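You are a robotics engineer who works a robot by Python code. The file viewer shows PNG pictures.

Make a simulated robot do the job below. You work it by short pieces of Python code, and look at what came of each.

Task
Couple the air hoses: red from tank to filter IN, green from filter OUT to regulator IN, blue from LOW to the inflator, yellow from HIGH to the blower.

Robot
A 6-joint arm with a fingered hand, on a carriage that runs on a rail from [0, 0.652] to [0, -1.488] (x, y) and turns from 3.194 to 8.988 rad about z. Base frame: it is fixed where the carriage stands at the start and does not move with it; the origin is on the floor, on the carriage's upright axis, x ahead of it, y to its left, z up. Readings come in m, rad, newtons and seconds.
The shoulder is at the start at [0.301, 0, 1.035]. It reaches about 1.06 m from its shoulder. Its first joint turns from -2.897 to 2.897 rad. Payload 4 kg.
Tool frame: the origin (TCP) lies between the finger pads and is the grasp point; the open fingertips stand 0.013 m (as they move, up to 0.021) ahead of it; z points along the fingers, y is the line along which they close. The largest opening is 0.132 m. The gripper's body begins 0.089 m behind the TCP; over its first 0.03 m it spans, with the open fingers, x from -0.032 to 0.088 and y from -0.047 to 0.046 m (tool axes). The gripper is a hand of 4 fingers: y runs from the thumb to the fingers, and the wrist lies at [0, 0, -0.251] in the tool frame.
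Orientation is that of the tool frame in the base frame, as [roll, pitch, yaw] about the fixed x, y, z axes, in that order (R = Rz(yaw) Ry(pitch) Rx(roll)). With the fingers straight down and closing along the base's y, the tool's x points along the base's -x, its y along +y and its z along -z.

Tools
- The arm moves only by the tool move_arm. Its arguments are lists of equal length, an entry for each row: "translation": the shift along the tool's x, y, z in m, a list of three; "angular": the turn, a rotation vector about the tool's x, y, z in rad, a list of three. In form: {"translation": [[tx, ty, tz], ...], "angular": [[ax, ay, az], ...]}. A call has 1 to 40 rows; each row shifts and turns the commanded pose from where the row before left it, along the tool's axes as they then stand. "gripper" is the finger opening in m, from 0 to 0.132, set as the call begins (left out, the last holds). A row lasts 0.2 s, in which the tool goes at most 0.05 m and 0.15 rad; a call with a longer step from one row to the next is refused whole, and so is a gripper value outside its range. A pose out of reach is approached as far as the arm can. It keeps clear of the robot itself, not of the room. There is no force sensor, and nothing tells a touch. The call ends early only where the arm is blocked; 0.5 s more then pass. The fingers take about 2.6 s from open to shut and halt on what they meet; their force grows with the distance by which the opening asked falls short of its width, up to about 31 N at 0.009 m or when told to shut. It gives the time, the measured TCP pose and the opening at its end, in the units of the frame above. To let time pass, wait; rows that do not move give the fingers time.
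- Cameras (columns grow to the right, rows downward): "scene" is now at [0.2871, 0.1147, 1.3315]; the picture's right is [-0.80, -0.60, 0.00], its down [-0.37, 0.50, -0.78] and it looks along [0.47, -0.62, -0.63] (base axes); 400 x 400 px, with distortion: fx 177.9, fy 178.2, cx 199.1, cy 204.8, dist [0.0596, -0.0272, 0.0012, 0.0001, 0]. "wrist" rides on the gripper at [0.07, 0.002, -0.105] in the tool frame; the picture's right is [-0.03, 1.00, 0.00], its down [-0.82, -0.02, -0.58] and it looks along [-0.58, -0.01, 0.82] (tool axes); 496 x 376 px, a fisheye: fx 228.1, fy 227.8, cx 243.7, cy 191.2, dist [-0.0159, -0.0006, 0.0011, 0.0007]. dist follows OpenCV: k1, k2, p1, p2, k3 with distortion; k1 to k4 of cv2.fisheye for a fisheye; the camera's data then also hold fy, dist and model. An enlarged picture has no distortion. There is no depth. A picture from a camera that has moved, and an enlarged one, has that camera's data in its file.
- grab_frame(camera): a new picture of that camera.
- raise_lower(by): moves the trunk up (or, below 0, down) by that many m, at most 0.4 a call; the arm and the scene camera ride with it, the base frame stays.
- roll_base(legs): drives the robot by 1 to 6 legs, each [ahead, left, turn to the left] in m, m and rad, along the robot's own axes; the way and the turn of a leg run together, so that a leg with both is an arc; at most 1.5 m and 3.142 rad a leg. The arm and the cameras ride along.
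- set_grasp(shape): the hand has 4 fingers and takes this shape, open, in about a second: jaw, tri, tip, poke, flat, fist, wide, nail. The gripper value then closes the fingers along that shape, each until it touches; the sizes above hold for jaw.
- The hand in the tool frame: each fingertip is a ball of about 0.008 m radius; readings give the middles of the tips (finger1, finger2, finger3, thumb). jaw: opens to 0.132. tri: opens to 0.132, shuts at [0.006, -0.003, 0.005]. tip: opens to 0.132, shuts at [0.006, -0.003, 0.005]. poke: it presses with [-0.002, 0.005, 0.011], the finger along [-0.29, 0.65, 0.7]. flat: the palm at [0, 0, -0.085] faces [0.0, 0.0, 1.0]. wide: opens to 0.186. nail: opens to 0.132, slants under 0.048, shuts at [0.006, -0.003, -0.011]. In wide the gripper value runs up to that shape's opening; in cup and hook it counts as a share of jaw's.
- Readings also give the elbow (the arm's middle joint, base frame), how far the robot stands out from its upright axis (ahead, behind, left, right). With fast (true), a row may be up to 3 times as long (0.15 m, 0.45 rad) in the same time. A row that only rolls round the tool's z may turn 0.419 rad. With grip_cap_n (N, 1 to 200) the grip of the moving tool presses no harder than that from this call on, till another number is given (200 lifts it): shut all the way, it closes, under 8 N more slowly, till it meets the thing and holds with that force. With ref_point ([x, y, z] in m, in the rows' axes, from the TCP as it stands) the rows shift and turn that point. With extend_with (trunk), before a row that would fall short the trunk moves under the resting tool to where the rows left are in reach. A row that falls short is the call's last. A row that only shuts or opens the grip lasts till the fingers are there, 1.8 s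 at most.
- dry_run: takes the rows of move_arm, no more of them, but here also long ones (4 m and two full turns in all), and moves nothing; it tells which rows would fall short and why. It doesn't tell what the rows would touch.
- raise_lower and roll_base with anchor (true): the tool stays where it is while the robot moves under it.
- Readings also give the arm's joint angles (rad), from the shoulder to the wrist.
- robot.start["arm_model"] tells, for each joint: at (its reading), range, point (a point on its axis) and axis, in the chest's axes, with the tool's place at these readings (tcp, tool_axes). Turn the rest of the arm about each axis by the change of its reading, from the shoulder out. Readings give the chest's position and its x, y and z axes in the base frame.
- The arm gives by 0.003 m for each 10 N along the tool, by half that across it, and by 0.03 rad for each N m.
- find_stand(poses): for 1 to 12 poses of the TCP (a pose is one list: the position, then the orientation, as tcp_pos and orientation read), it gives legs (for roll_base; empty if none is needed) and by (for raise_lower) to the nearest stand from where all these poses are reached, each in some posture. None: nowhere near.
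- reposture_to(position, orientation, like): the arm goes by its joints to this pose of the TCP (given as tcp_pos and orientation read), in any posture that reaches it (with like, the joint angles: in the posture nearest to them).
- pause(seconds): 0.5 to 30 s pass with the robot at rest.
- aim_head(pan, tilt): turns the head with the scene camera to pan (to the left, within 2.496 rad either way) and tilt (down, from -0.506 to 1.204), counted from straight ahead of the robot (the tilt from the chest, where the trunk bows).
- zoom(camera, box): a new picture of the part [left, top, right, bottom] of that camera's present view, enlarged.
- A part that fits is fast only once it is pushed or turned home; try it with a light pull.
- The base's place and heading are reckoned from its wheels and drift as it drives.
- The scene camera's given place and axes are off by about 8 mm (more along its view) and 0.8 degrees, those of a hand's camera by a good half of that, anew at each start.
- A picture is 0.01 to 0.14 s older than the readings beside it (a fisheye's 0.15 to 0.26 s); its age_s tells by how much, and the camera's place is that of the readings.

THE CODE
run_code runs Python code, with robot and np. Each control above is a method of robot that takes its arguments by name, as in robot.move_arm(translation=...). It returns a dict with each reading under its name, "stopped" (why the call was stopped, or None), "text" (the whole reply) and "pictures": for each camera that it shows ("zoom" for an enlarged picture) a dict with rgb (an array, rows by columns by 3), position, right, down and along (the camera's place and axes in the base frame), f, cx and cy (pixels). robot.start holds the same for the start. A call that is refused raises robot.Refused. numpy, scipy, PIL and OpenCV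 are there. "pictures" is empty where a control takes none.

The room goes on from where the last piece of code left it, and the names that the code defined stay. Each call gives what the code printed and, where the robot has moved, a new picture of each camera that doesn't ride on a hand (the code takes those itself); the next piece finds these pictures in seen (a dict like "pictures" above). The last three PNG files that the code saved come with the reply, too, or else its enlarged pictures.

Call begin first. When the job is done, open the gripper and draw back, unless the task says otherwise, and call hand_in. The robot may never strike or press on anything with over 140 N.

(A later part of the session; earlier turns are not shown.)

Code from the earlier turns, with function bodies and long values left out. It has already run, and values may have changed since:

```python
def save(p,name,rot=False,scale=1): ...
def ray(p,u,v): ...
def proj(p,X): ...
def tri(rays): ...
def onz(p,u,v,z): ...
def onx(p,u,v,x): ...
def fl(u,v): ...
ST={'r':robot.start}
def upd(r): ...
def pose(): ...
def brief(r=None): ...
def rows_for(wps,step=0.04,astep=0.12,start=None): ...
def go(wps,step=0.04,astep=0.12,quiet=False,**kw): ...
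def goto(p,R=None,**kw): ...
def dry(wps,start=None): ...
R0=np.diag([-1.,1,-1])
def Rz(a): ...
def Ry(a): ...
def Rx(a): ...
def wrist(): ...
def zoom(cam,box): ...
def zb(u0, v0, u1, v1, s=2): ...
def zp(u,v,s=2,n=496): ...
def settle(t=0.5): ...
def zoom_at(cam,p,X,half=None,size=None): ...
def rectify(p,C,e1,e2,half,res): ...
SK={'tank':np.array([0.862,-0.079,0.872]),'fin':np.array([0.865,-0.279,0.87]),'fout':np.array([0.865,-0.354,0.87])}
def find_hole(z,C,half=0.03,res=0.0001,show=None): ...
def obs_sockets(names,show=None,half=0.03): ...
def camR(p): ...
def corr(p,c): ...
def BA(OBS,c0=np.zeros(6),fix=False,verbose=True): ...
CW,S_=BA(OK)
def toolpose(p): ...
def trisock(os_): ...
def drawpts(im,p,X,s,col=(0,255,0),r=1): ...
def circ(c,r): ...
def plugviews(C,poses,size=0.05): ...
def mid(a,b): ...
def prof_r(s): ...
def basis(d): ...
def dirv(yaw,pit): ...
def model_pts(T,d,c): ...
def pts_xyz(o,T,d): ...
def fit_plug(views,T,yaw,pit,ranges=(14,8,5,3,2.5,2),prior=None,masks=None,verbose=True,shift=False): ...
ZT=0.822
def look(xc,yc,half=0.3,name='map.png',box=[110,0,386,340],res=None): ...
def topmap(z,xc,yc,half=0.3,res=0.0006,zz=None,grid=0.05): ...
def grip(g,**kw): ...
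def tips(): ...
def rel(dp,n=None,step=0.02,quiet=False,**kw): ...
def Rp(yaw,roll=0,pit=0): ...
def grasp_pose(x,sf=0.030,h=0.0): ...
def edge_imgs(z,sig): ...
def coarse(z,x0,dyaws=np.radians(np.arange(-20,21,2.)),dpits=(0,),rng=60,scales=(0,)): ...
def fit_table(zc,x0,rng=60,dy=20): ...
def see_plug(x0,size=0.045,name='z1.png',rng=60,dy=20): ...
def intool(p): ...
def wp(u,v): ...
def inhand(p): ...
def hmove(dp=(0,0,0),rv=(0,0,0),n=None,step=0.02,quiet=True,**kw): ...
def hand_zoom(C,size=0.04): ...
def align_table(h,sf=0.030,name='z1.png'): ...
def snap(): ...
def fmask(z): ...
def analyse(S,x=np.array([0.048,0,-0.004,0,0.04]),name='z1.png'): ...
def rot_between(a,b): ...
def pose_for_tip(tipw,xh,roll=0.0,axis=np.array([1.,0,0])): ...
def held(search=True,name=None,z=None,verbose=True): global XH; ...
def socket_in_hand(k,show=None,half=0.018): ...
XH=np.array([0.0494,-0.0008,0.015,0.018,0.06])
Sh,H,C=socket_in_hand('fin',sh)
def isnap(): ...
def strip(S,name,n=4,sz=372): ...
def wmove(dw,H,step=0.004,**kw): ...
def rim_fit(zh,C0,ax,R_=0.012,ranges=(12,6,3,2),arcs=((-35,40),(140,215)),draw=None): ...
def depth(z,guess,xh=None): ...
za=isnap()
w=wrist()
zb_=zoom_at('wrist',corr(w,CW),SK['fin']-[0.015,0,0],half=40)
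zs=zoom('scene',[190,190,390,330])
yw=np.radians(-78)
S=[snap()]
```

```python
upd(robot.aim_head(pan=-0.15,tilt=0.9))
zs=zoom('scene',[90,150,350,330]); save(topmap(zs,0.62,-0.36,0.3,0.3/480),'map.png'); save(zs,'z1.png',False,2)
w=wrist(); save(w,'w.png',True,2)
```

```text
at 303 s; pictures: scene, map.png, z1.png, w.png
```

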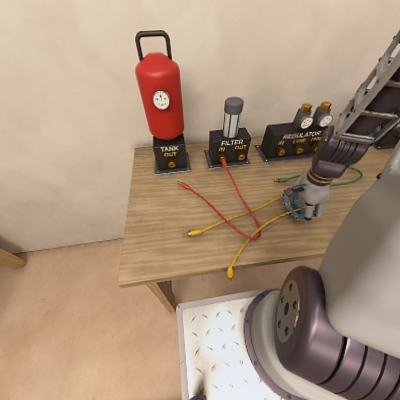

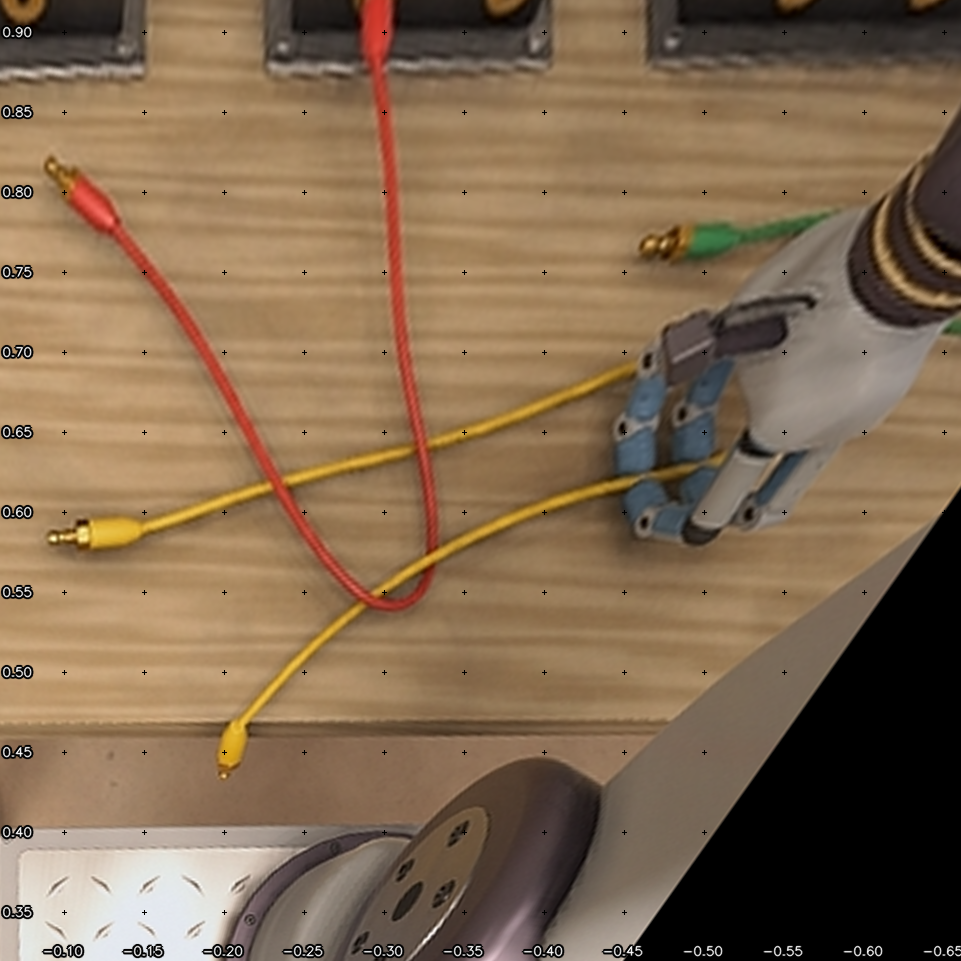

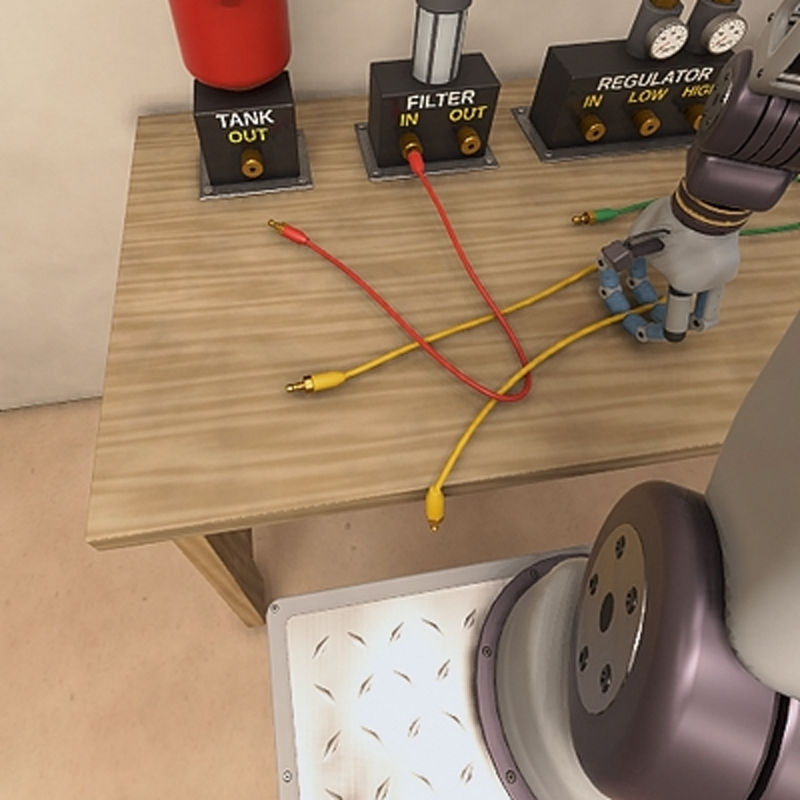

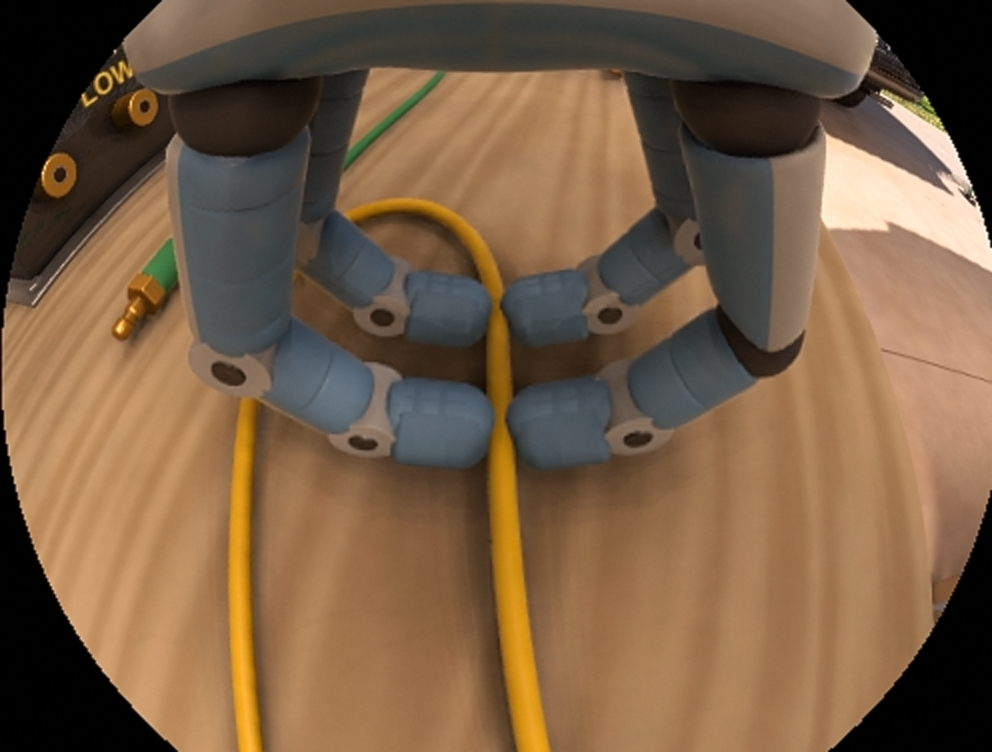

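```python
def smap(xc=0.62,yc=-0.36,half=0.3,name='map.png'):
    sc=robot.grab_frame(camera='scene')['pictures']['scene']
    uv=proj(sc,np.array([[xc+a*half*0.8,yc+b*half,ZT] for a in (-0.6,1) for b in (-1,1)]))
    b=[max(0,uv[:,0].min()),max(0,uv[:,1].min()),min(400,uv[:,0].max()),min(400,uv[:,1].max())]
    zs=zoom('scene',b); save(topmap(zs,xc,yc,half,half/400),name); return zs
grip(0.0,grip_cap_n=14)
goto((0.63,-0.475,0.86),Rp(np.radians(-70)),step=0.01)
goto((0.70,-0.49,0.89),Rp(np.radians(-55)),step=0.012); settle(1); tips()
zs=smap(); save(snap(),'z1.png',True)
```

```text
t 304.9 pos [0.6297, -0.475, 0.8608] ori [3.14, 0.003, 1.917] gap 0.0001 q [0.546, 0.316, 0.0, 2.335, -0.002, 0.487, -0.887] stopped None
t 306.9 pos [0.7, -0.4913, 0.8917] ori [-3.142, 0.003, 2.183] gap 0.0001 q [0.494, 0.37, 0.0, 2.114, 0.002, 0.654, -1.103] stopped None
gap 0.0001 [[0.0175, 0.0078, -0.0114], [-0.0177, 0.0073, -0.0106], [-0.0186, -0.0077, -0.0098], [0.018, -0.0098, -0.0104]]
at 309 s; pictures: scene, map.png, z1.png
```

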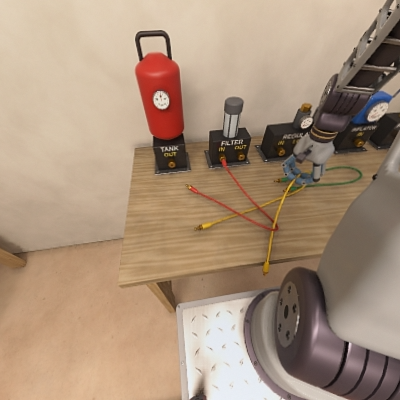

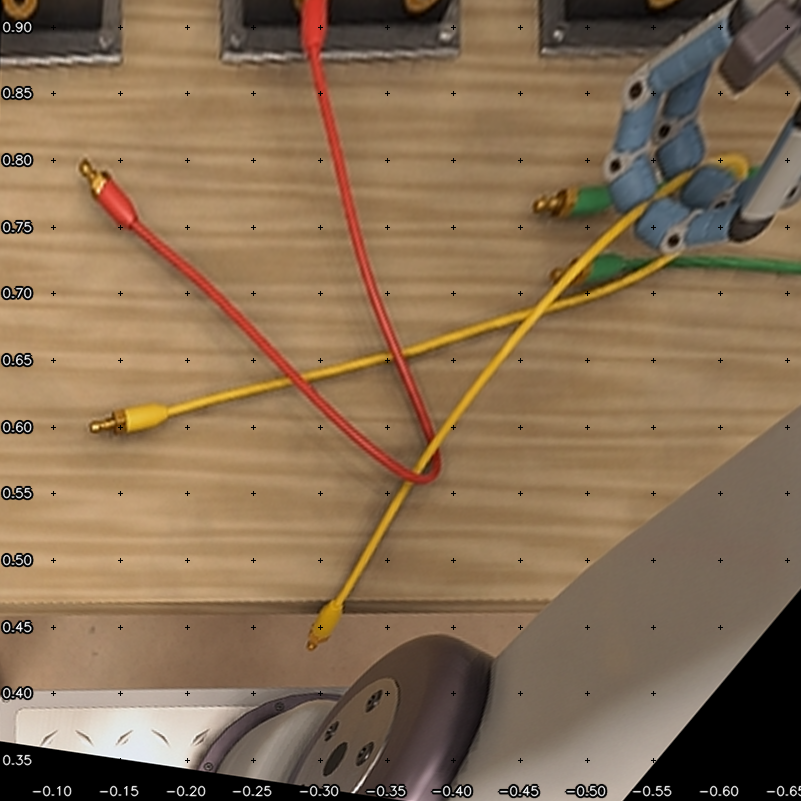

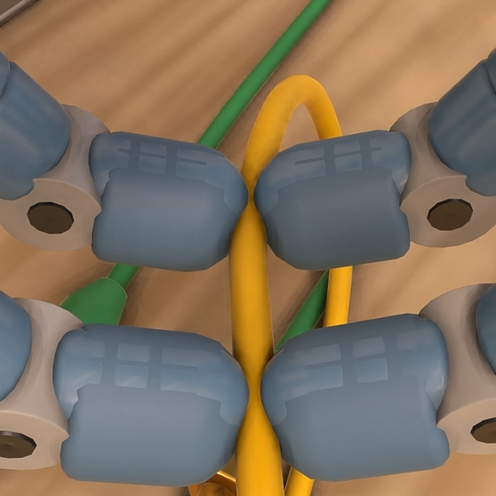

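```python
goto((0.665,-0.47,0.97),Rp(np.radians(-55)),step=0.012)
goto((0.66,-0.47,1.02),Rp(np.radians(-55)),step=0.01); settle(1); tips()
zs=zoom('scene',[160,130,330,300]); save(zs,'z2.png',False,2); save(snap(),'z1.png',True)
```

```text
t 315.2 pos [0.6656, -0.4696, 0.9679] ori [3.138, -0.007, 2.182] gap 0.0001 q [0.492, 0.169, 0.0, 2.149, 0.007, 0.829, -1.103] stopped None
t 316.9 pos [0.6591, -0.4698, 1.021] ori [-3.138, 0.004, 2.183] gap 0.0001 q [0.494, 0.084, 0.0, 2.094, -0.003, 0.962, -1.1] stopped None
gap 0.0001 [[0.0175, 0.0078, -0.0114], [-0.0177, 0.0073, -0.0106], [-0.0186, -0.0077, -0.0098], [0.0176, -0.0078, -0.0111]]
at 318 s; pictures: scene, z2.png, z1.png
```

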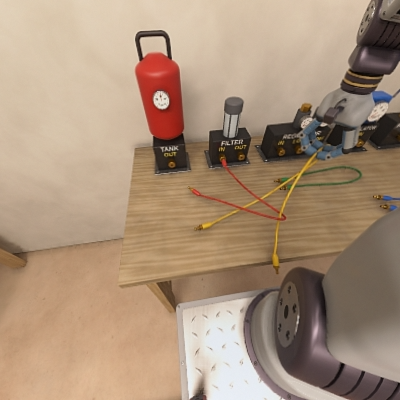

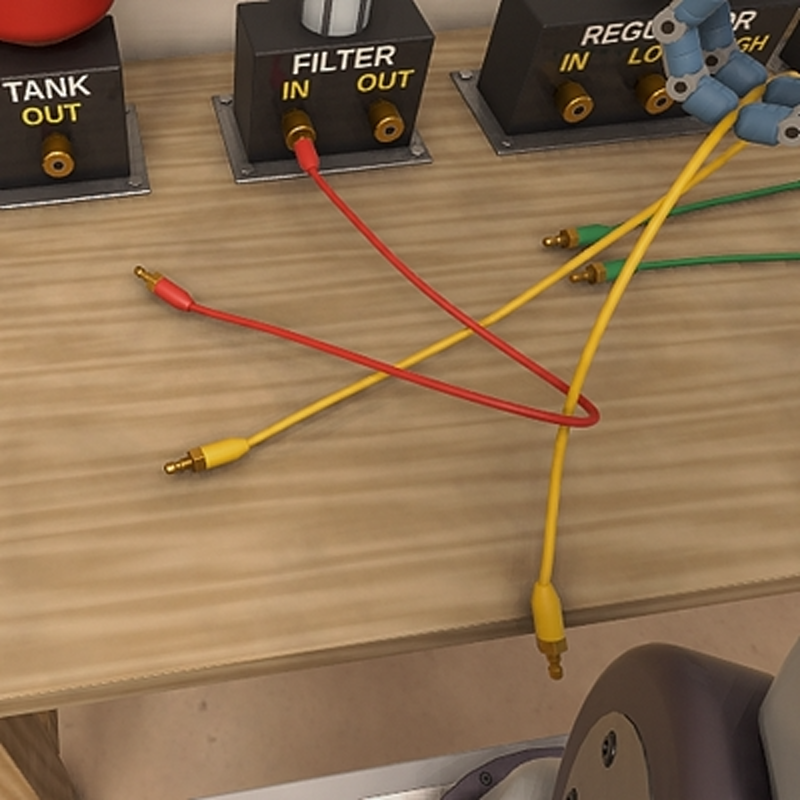

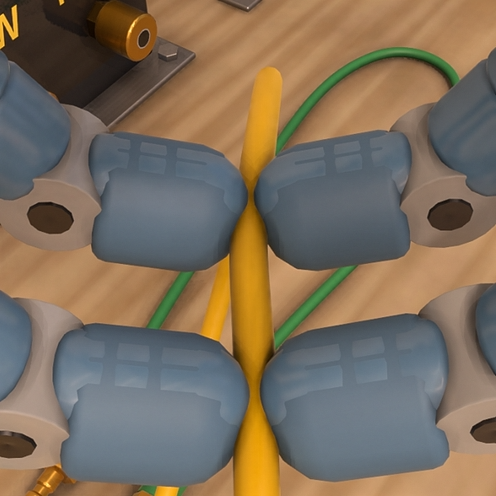

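```python
goto((0.68,-0.43,1.08),Rp(np.radians(-55)),step=0.01); settle(0.8); za=zoom('scene',[160,130,330,300])
goto((0.665,-0.39,1.14),Rp(np.radians(-55)),step=0.01); settle(0.8); zb_=zoom('scene',[160,130,330,300]); tips()
save(np.hstack([za['rgb'],zb_['rgb']]),'z2.png',False,1.8); save(snap(),'z1.png',True)
```

```text
t 320.0 pos [0.6814, -0.431, 1.0805] ori [3.14, -0.002, 2.182] gap 0.0001 q [0.389, 0.031, 0.0, 1.983, 0.003, 1.127, -0.998] stopped None
t 323.0 pos [0.6643, -0.3884, 1.14] ori [3.14, -0.002, 2.182] gap 0.0001 q [0.302, -0.072, 0.0, 1.936, 0.003, 1.279, -0.911] stopped None
gap 0.0001 [[0.0175, 0.0078, -0.0114], [-0.0177, 0.0073, -0.0106], [-0.0186, -0.0077, -0.0098], [0.0176, -0.0078, -0.0111]]
at 325 s; pictures: scene, z2.png, z1.png
```

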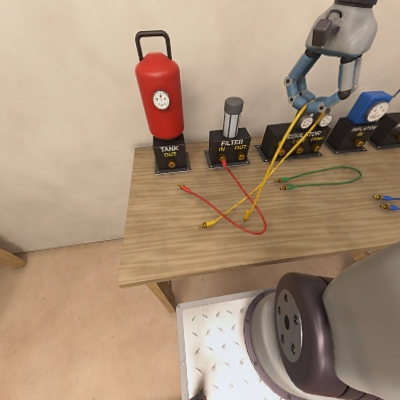

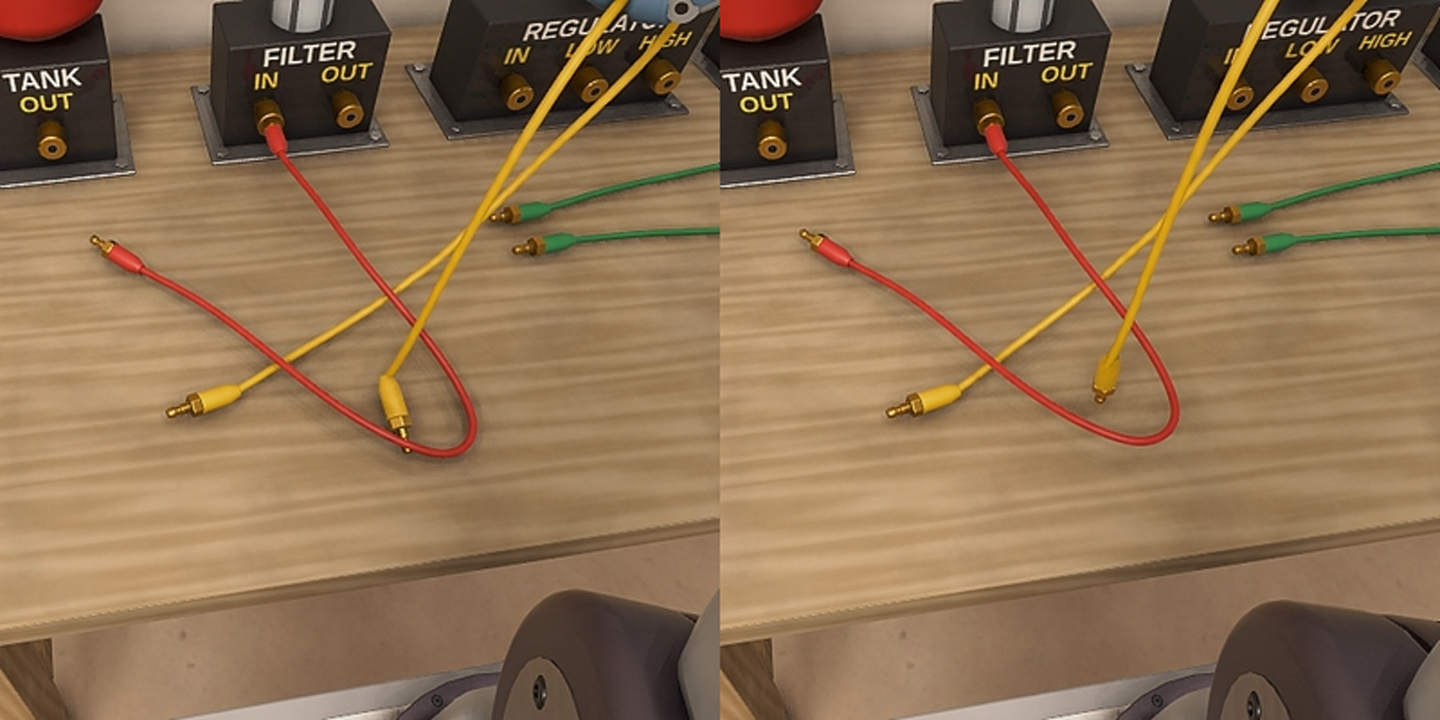

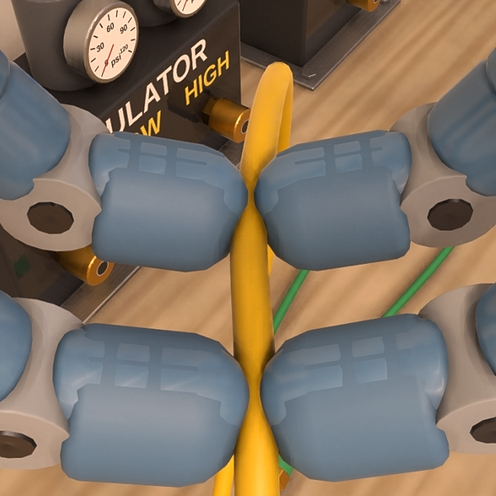

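```python
Rq=lambda a:Rp(np.radians(a))
go([((0.62,-0.45,1.10),Rq(-75)),((0.585,-0.52,1.02),Rq(-90)),((0.565,-0.565,0.93),Rq(-95))],step=0.012); settle(0.6)
za=zoom('scene',[160,130,380,300]); wa=wrist()
save(za,'z2.png',False,2); save(wa,'w.png',True,2)
```

```text
t 334.5 pos [0.5651, -0.5647, 0.9292] ori [-3.141, 0.001, 1.486] gap 0.0001 q [0.829, 0.187, 0.0, 2.26, -0.002, 0.695, -0.74] stopped None
at 335 s; pictures: scene, z2.png, w.png
```

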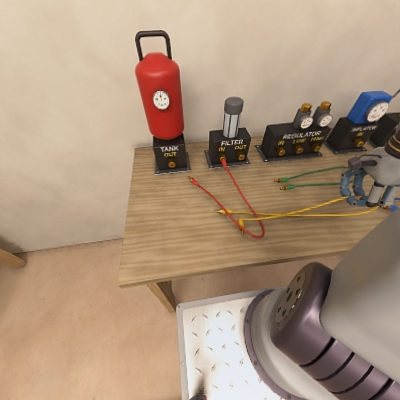

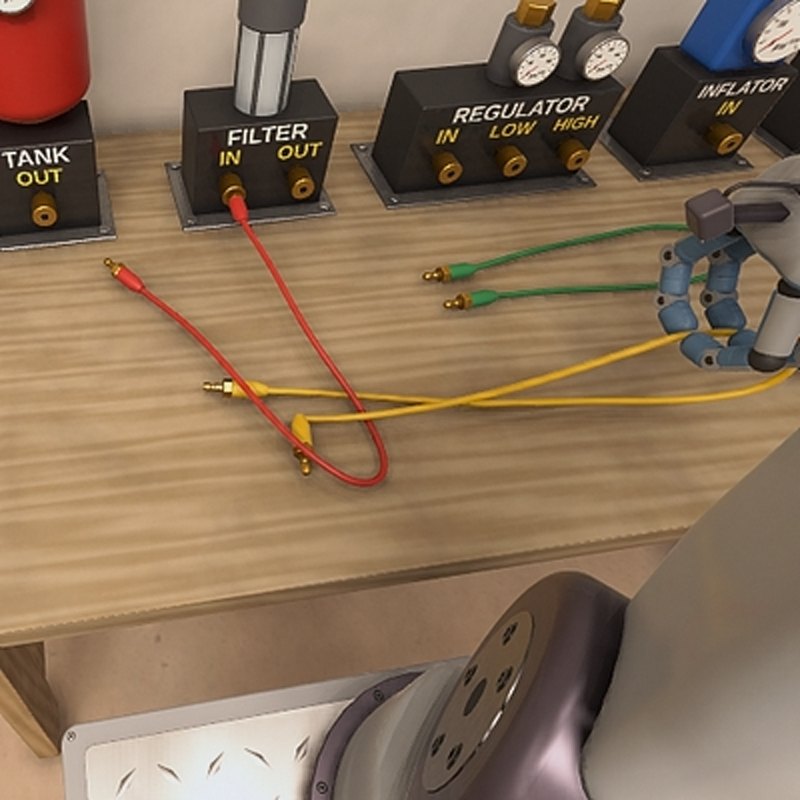

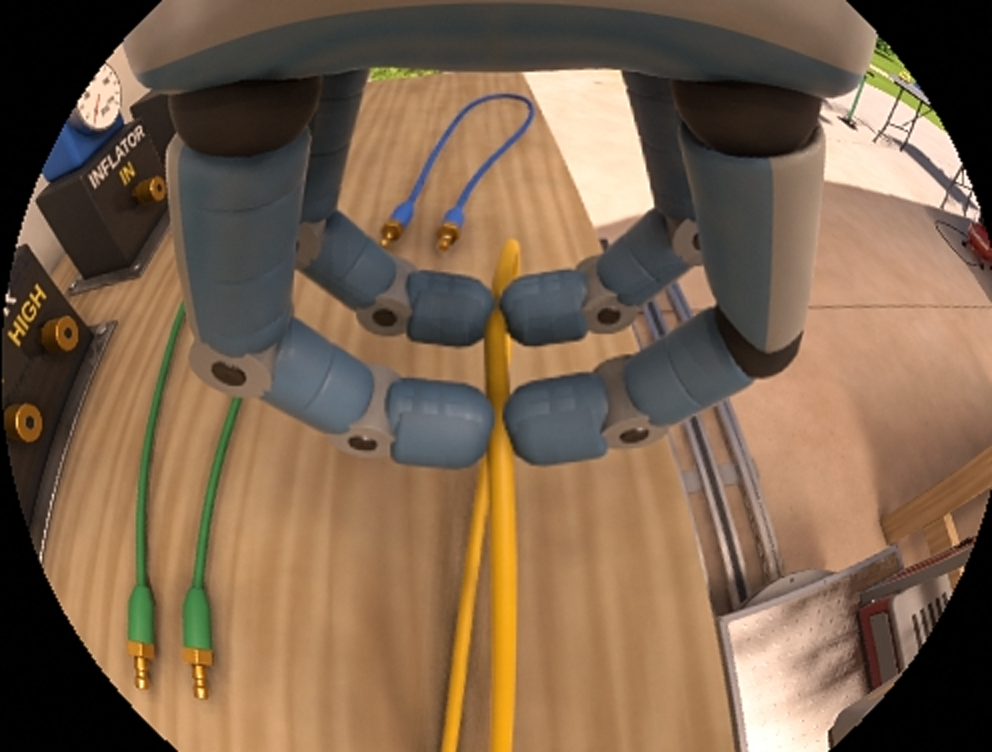

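```python
go([((0.545,-0.585,0.87),Rq(-97)),((0.535,-0.59,0.838),Rq(-97))],step=0.01); settle(0.6)
wa=wrist()
grip(0.02); settle(0.6)
hmove((0,0,0.06))
go([((0.58,-0.5,1.0),Rq(-45)),((0.60,-0.40,1.12),R0)],gripper=0.132)
z=look(0.66,-0.40,0.36); save(wa,'w.png',True,1)
```

```text
t 342.1 pos [0.5342, -0.5902, 0.8408] ori [3.141, -0.002, 1.445] gap 0.0001 q [0.932, 0.377, 0.0, 2.323, 0.003, 0.442, -0.803] stopped None
t 349.4 pos [0.601, -0.3977, 1.1196] ori [-3.136, 0.001, -3.141] gap 0.1319 q [0.38, -0.199, 0.0, 2.112, -0.003, 1.227, -1.944] stopped None
at 350 s; pictures: scene, map.png, w.png
```

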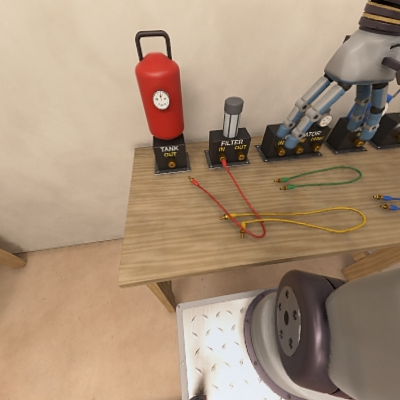

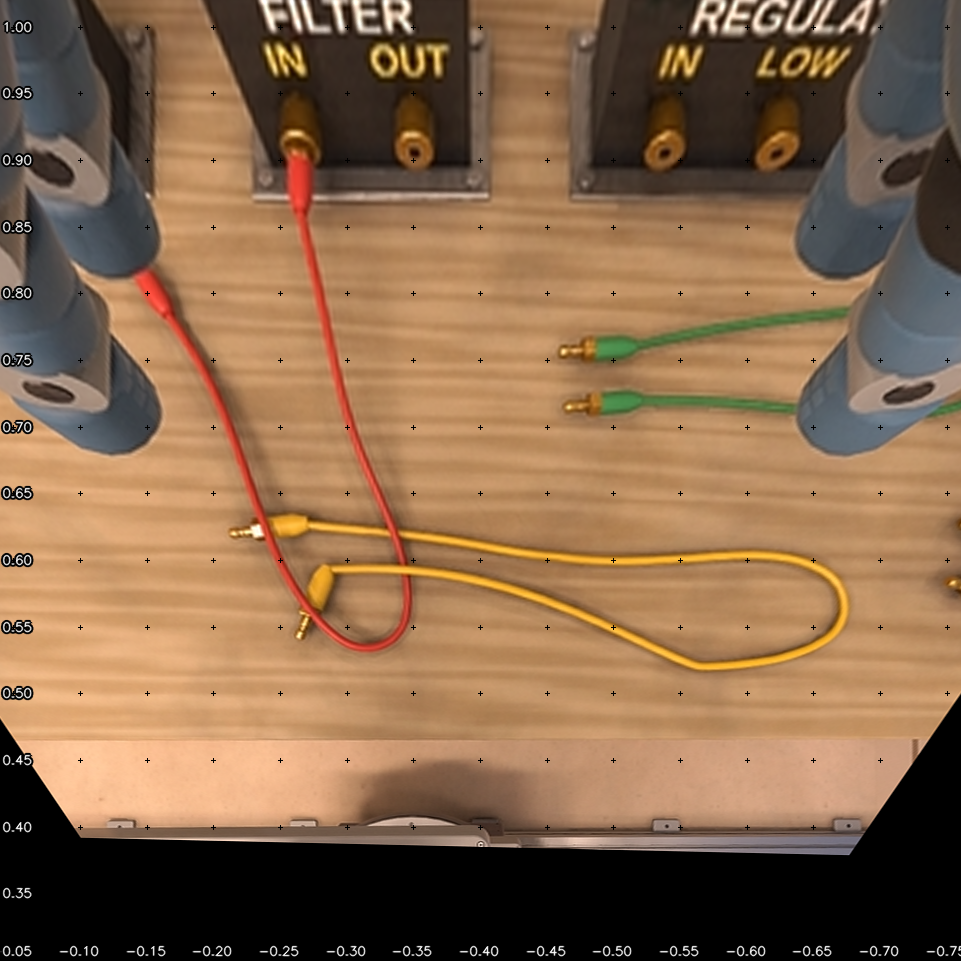

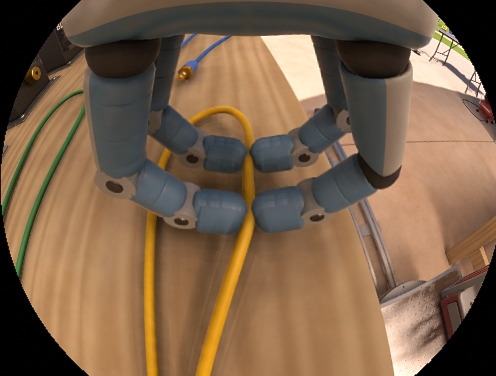

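```python
xb=np.array([0.835,-0.13,0.831,np.radians(35),0.04])
P,R=grasp_pose(xb); P[2]=0.885
go([((0.72,-0.22,0.98),Rq(20))],gripper=0.03); settle(1)
goto(P-[0.01,0.007,0],R)
xb,z,w=see_plug(xb,rng=90); save(w,'w.png',True,1)
```

```text
t 356.0 pos [0.7201, -0.2175, 0.979] ori [3.139, -0.005, -2.79] gap 0.0465 q [-0.136, 0.178, 0.0, 2.105, 0.003, 0.864, -1.782] stopped None
t 358.4 pos [0.7844, -0.1649, 0.8856] ori [-3.139, -0.006, -2.535] gap 0.0315 q [-0.229, 0.461, 0.0, 1.977, -0.009, 0.707, -1.937] stopped None
coarse [ 0.834  -0.1376  0.8315  0.576   0.04  ] 6.147695261217183
tip [ 0.8345 -0.1384  0.8307] yaw,pit deg [31.31  1.99] sd mm [0.1  0.07 0.15] [0.04 0.2 ] n [102] mad px 0.24 shift [-0.  0.]
at 359 s; pictures: scene, z1.png, w.png
```

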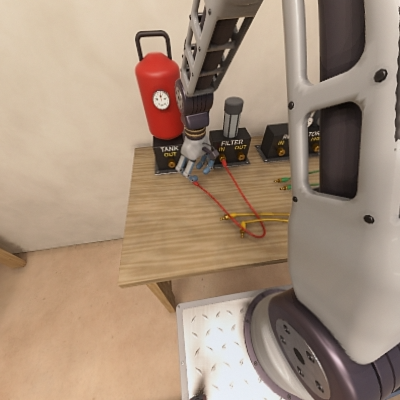

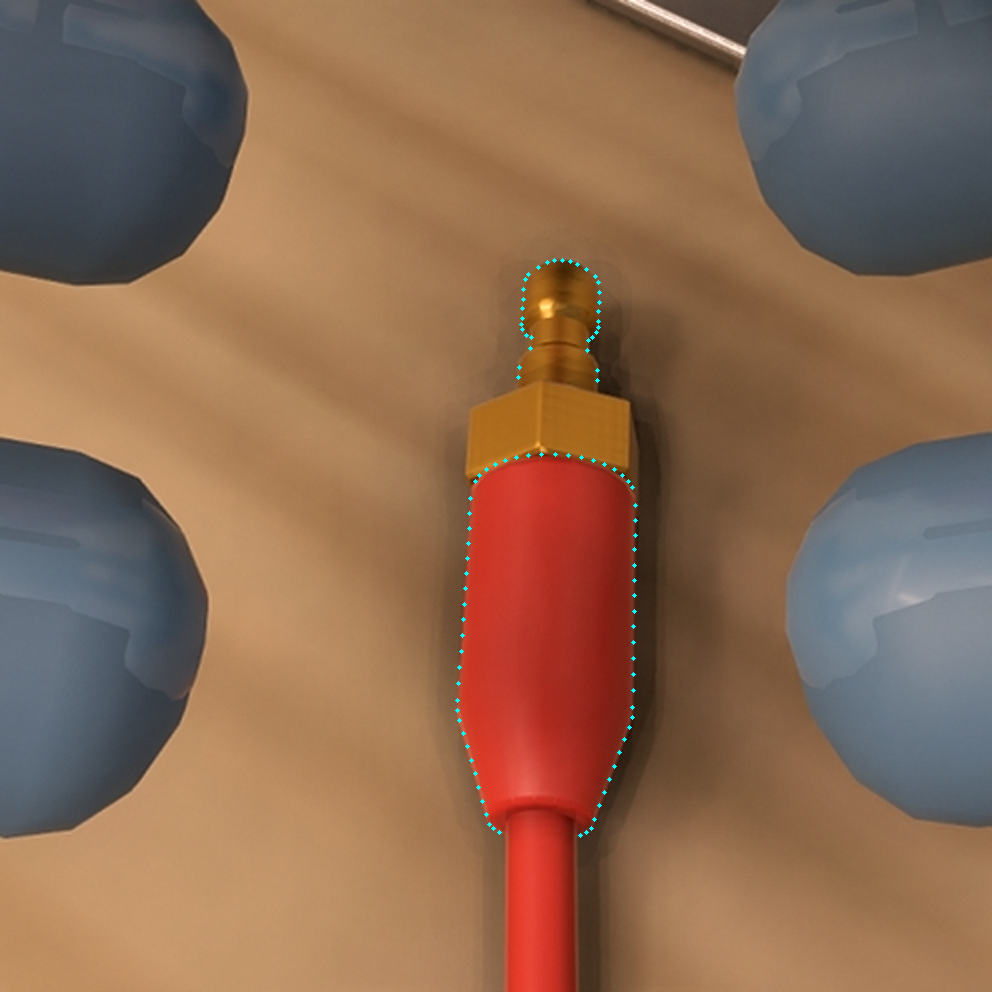

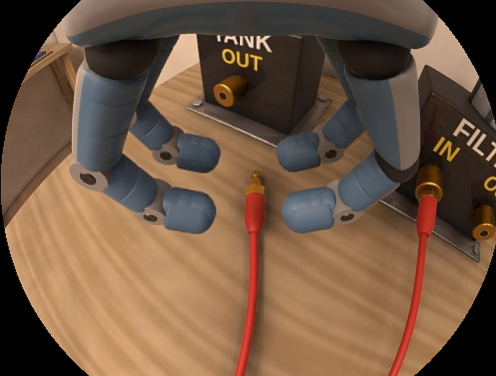

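```python
def pick(xw,gap=0.028,sf=0.031,press=0.0008):
    global XH
    P,R=grasp_pose(xw,sf); P[2]=0.845
    goto(P,R,gripper=gap,quiet=True)
    x,P=align_table(0.010,sf)
    zf=x[2]-sf*np.sin(x[4]); print('offset',P,'z at front pair',zf,'tcp',ST['r']['tcp_pos'])
    dz=zf-0.0127-press
    if abs(ST['r']['tcp_pos'][2]+dz-0.8170)>0.003: print('height doubtful'); dz=0.8170-ST['r']['tcp_pos'][2]
    hmove((P[0],P[1],0),(0,0,x[3]))
    hmove((0,0,dz),step=0.007,quiet=False); settle(); S=[snap()]
    grip(0.0,grip_cap_n=5); settle(0.8); S.append(snap())
    hmove((0,0,0.014),step=0.007); settle(); S.append(snap())
    grip(0.0,grip_cap_n=20); settle(0.6); S.append(snap())
    analyse(S,np.array([sf+0.018,0,0.0138,0,0.04]))
    XH=np.array([sf+0.018,-0.0005,0.0148,0,0.05]); held(z=S[-1])
pick(xb)
```

```text
tip [ 0.0478 -0.0011 -0.0136] yaw,pit deg [-0.29  1.38] sd mm [0.11 0.03 0.11] [0.05 0.18] n [96] mad px 0.25 shift [0. 0.]
offset [-0.0012 -0.0009 -0.0136] z at front pair -0.01436531707648114 tcp [0.7932, -0.1625, 0.8443]
t 367.7 pos [0.7929, -0.1662, 0.8165] ori [3.14, 0.003, -2.59] gap 0.0281 q [-0.216, 0.592, 0.0, 1.986, 0.005, 0.562, -1.904] stopped None
t 368.2 tip [49.1599  1.3203 11.9303] yaw/pit [-0.2 -2.2] at front pair s,y,z [31.2  1.4 13.1] gaps f/r [26.  27.7] z [-11.2 -11.1 -11.4 -10.9] tcpz 0.8166
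t 370.1 tip [49.7672 -2.8725 12.5631] yaw/pit [-2.4  1.6] at front pair s,y,z [31.8 -1.5 11.7] gaps f/r [12.   1.5] z [ -9.6 -10.6 -10.9 -11.1] tcpz 0.8168
t 371.6 tip [50.1488 -2.6935 13.4246] yaw/pit [-1.9  2.1] at front pair s,y,z [32.2 -1.7 12.3] gaps f/r [12.   1.5] z [ -9.6 -10.6 -10.9 -11.1] tcpz 0.8303
t 372.9 tip [50.1068 -2.647  15.1844] yaw/pit [-1.   3.4] at front pair s,y,z [32.2 -2.1 13.3] gaps f/r [9. 1.] z [-11.2 -11.8 -12.8 -10.5] tcpz 0.8303
tip [ 0.0501 -0.0027  0.0152] yaw,pit deg [-1.    3.37] sd mm [0.12 0.03 0.09] [0.04 0.15] n [80] mad px 0.24 shift [ 0. -0.]
at 373 s; pictures: scene, z1.png
```

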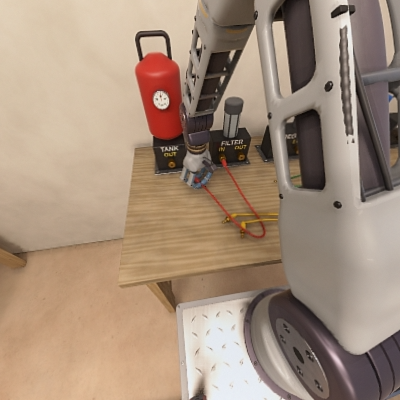

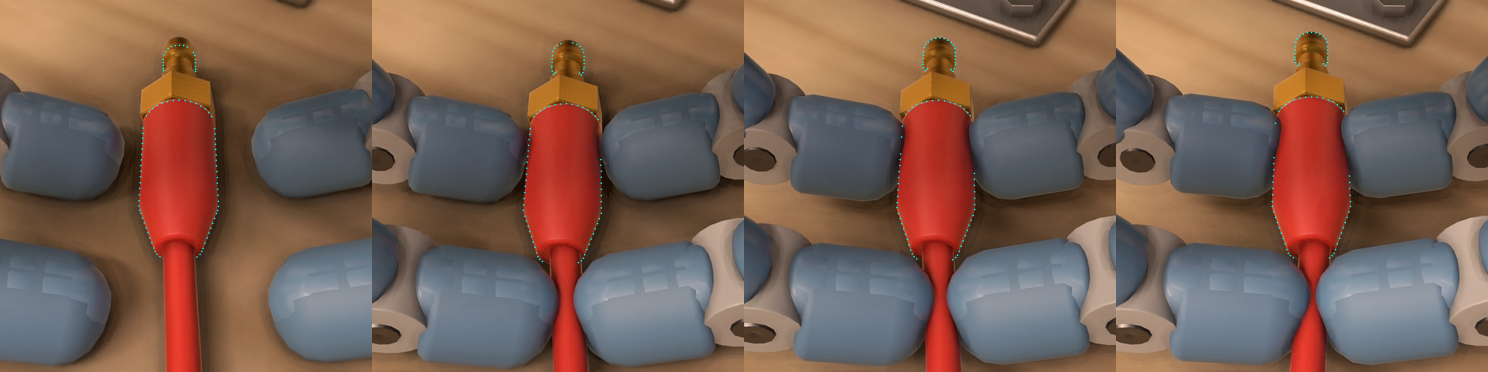

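```python
def measure(k,name='z1.png'):
    global H,Sh,E
    settle(); held(name=name); sh=[]; Sh,H,C=socket_in_hand(k,sh)
    E=H@(Sh-XH[:3]); print('bore - tip (world axes) mm',E*1000,'plug dir',H@dirv(XH[3],XH[4]))
    return C
hmove((-0.015,0,0.026),step=0.008)
P,R=pose_for_tip(SK['tank']-[0.025,0,0],XH,roll=0.42)
dry([(P-[0.025,0,0],R),(P+[0.05,0,0],R)])
go([(P-[0.025,0,0],R),(P,R)],step=0.015,astep=0.07)
measure('tank')
save(wrist(),'w.png',True,2)
save(zoom('scene',[130,50,250,190]),'z2.png',False,2)
```

```text
every row is in reach
fingertips at the last pose, as now bent (base frame): [[0.822, -0.071, 0.875], [0.858, -0.066, 0.876], [0.859, -0.089, 0.866], [0.822, -0.085, 0.869]]
t 377.0 pos [0.7914, -0.0727, 0.8622] ori [2.721, -0.042, -3.109] gap 0.0052 q [-0.199, 0.565, 0.0, 1.95, 0.675, 0.714, -1.93] stopped None
tip [ 0.0509 -0.0026  0.0147] yaw,pit deg [-1.11  4.02] sd mm [0.13 0.05 0.1 ] [0.06 0.17] n [76] mad px 0.31 shift [-0. -0.]
tank world by size [ 0.8673 -0.0796  0.8716] rms 0.063 | tool [ 0.7902 -0.0722  0.8623] hand rot deg [24.1   2.8   1.43]
bore - tip (world axes) mm [25.4824 -0.8259 -0.8868] plug dir [ 0.9998 -0.0119  0.014 ]
at 378 s; pictures: scene, z1.png, w.png, z2.png
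```

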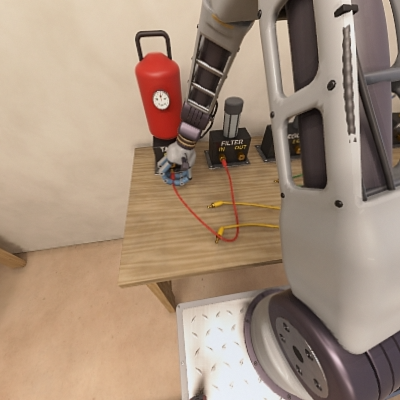

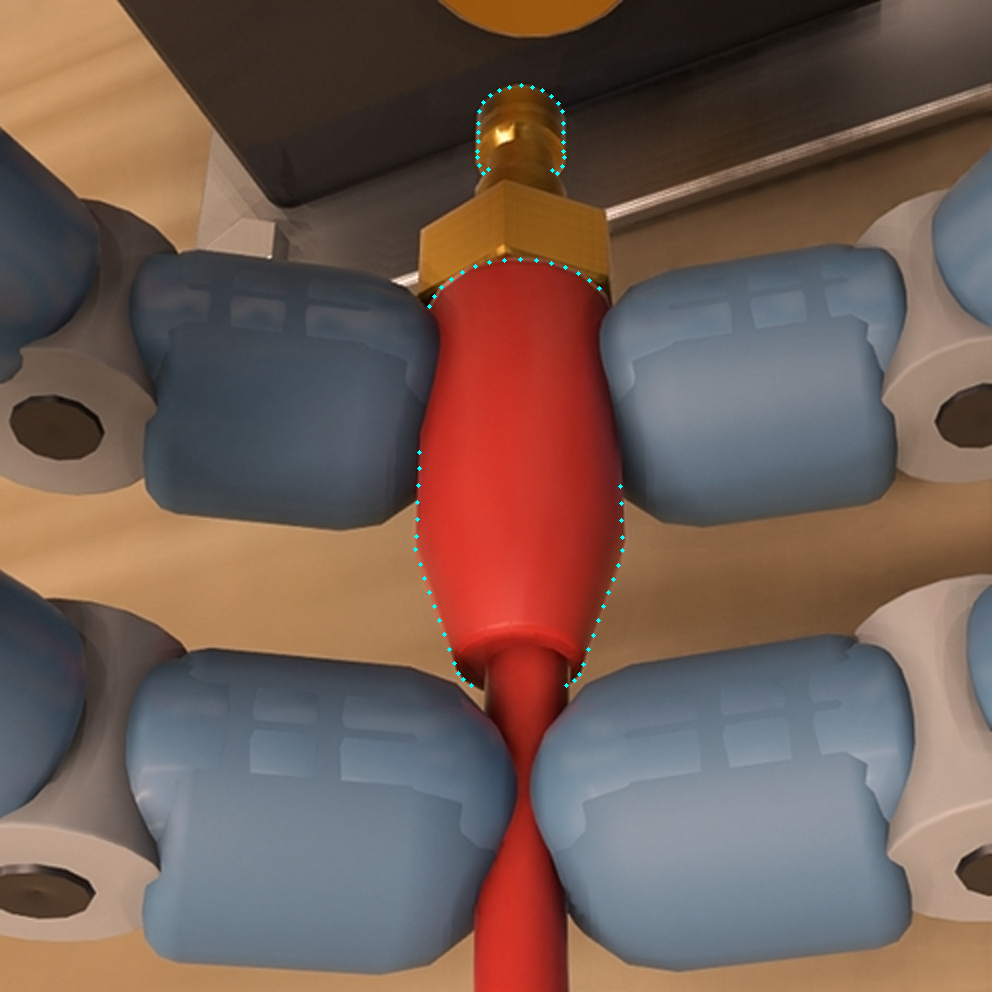

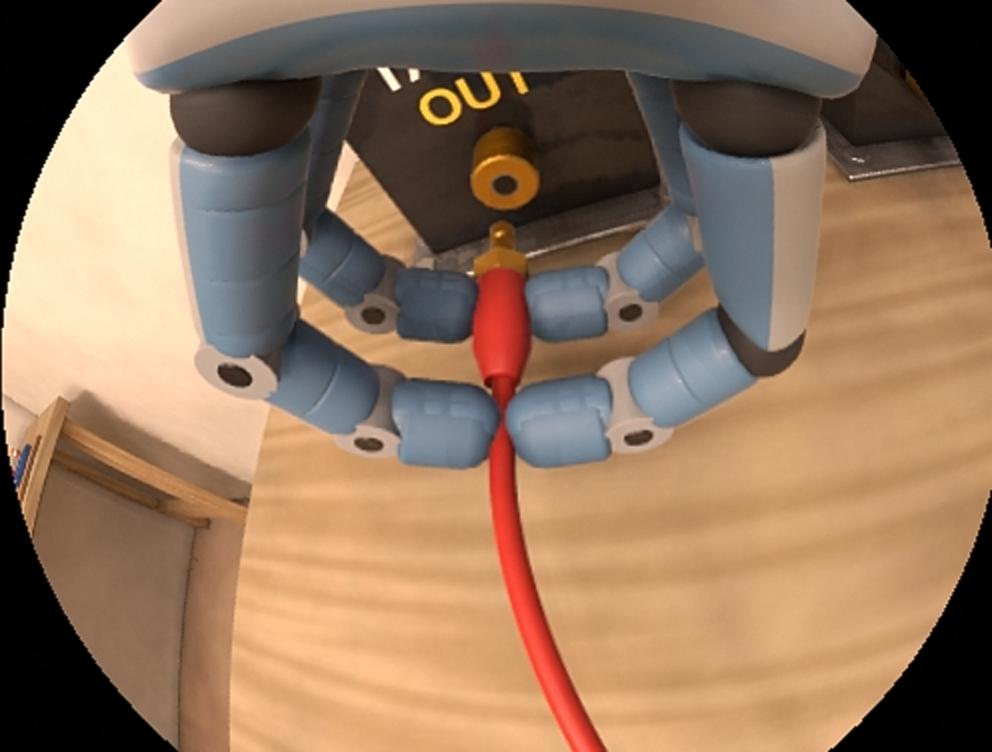

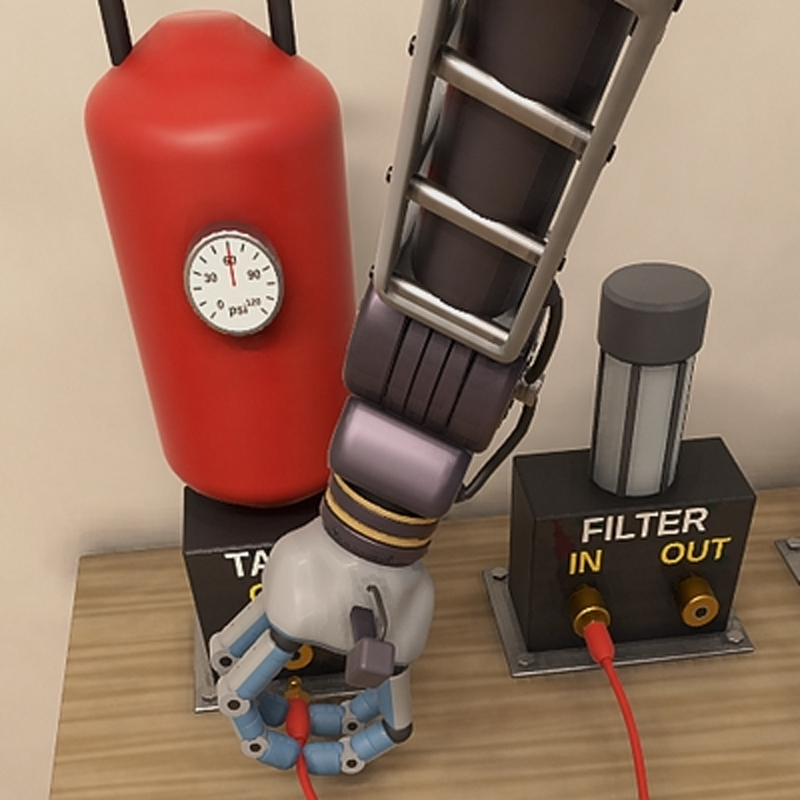

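```python
def enter():
    global S,X0
    S=[]; X0=np.array(ST['r']['tcp_pos'])
    wmove((E[0]-0.005,E[1],E[2]),H,step=0.008); settle(); S.append(isnap()); print(np.array(ST['r']['tcp_pos'])-X0)
    for dx in [0.004,0.004,0.003]:
        wmove((dx,0,0),H,step=0.002); settle(); S.append(isnap()); print(np.array(ST['r']['tcp_pos'])-X0)
    strip(S,'z1.png',2,496)
enter()
```

```text
[ 0.0178 -0.0008 -0.0021]
[ 0.0232  0.0008 -0.0011]
[ 0.0285  0.0005 -0.0021]
[ 0.0299  0.0001 -0.0019]
at 384 s; pictures: scene, z1.png
```

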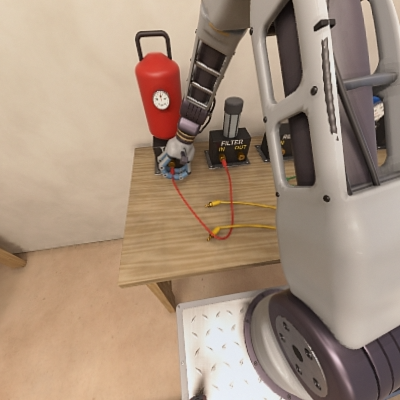

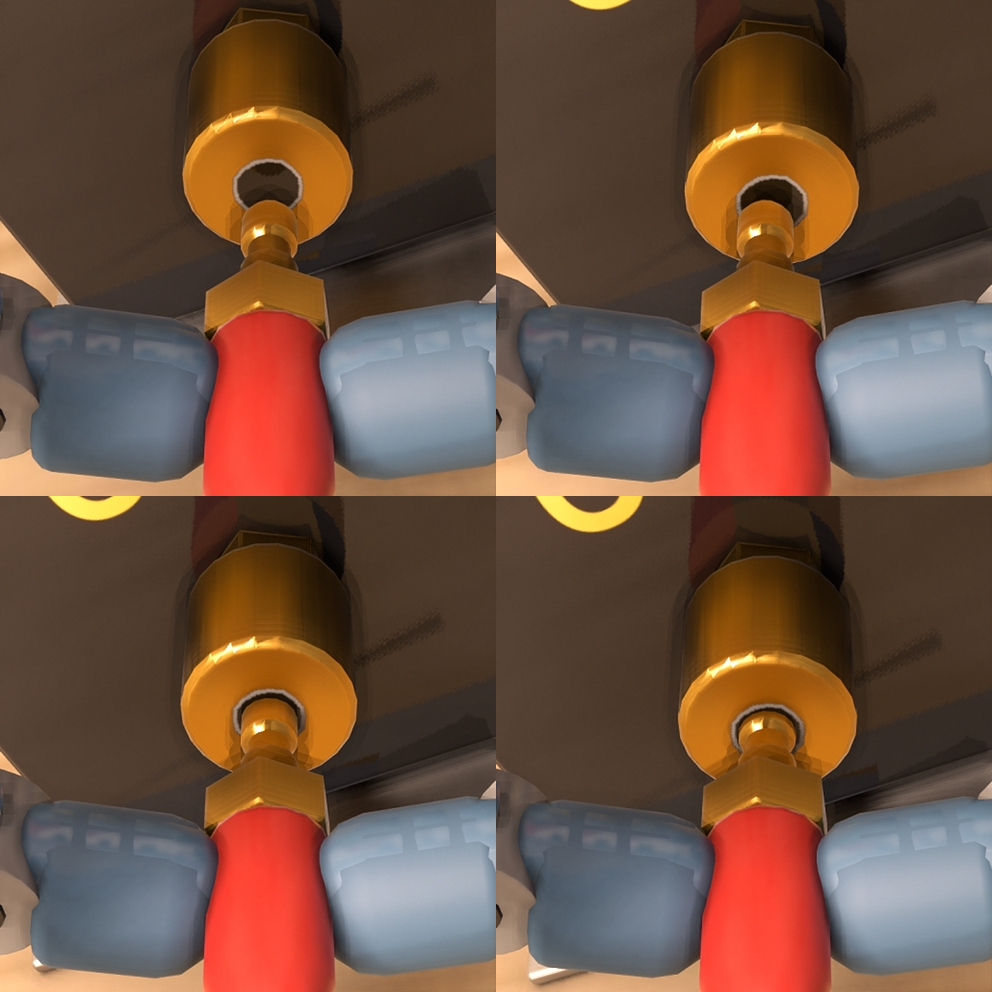

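```python
def home(steps=(0.006,0.005,0.004,0.003)):
    global S
    S=[]
    for dx in steps:
        wmove((dx,0,0),H,step=0.002); settle(); S.append(isnap()); print(np.array(ST['r']['tcp_pos'])-X0, 'depth by readings %.1f'%((ST['r']['tcp_pos'][0]-X0[0]-E[0])*1000))
    strip(S,'z1.png',2,496)
home()
```

```text
[ 0.0344  0.0003 -0.0027] depth by readings 8.9
[ 0.0384 -0.0006 -0.0022] depth by readings 12.9
[ 0.0415  0.0016 -0.0019] depth by readings 16.0
[ 0.0454  0.0017 -0.0026] depth by readings 19.9
at 389 s; pictures: scene, z1.png
```

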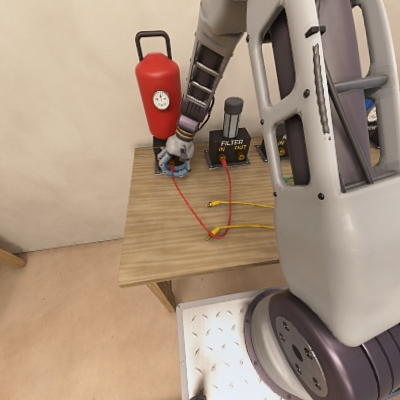

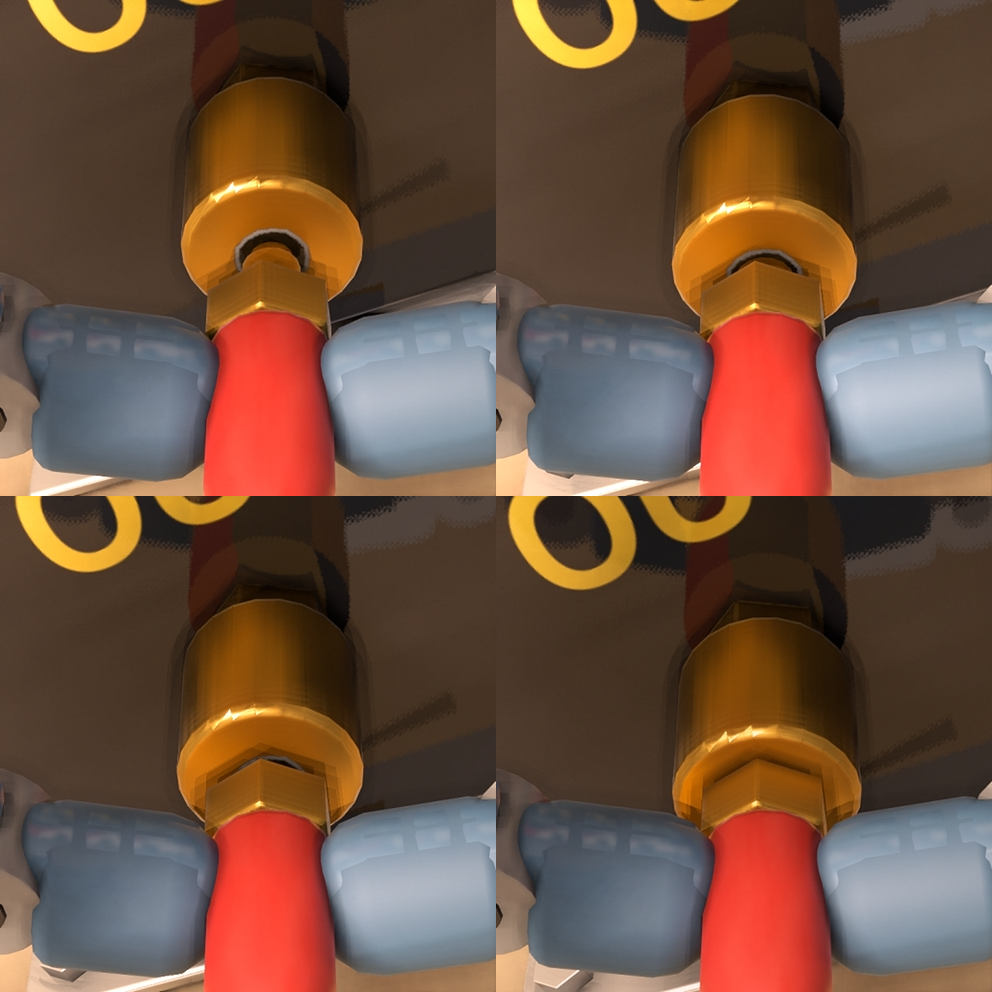

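```python
def pulltest(extra=0.002,lag=0.006,pull=0.005):
    S=[]
    def rep(t): settle(); S.append(isnap()); print(t,'depth by readings %.1f'%((ST['r']['tcp_pos'][0]-X0[0]-E[0])*1000))
    wmove((extra,0,0),H,step=0.002); rep('push')
    wmove((-lag,0,0),H,step=0.002); grip(0.0,grip_cap_n=8); rep('eased')
    wmove((-pull,0,0),H,step=0.002); rep('pull')
    wmove((pull-0.001,0,0),H,step=0.002); rep('eased')
    strip(S,'z1.png',2,496)
pulltest()
```

```text
push depth by readings 20.1
eased depth by readings 18.2
pull depth by readings 18.3
eased depth by readings 19.2
at 395 s; pictures: scene, z1.png
```

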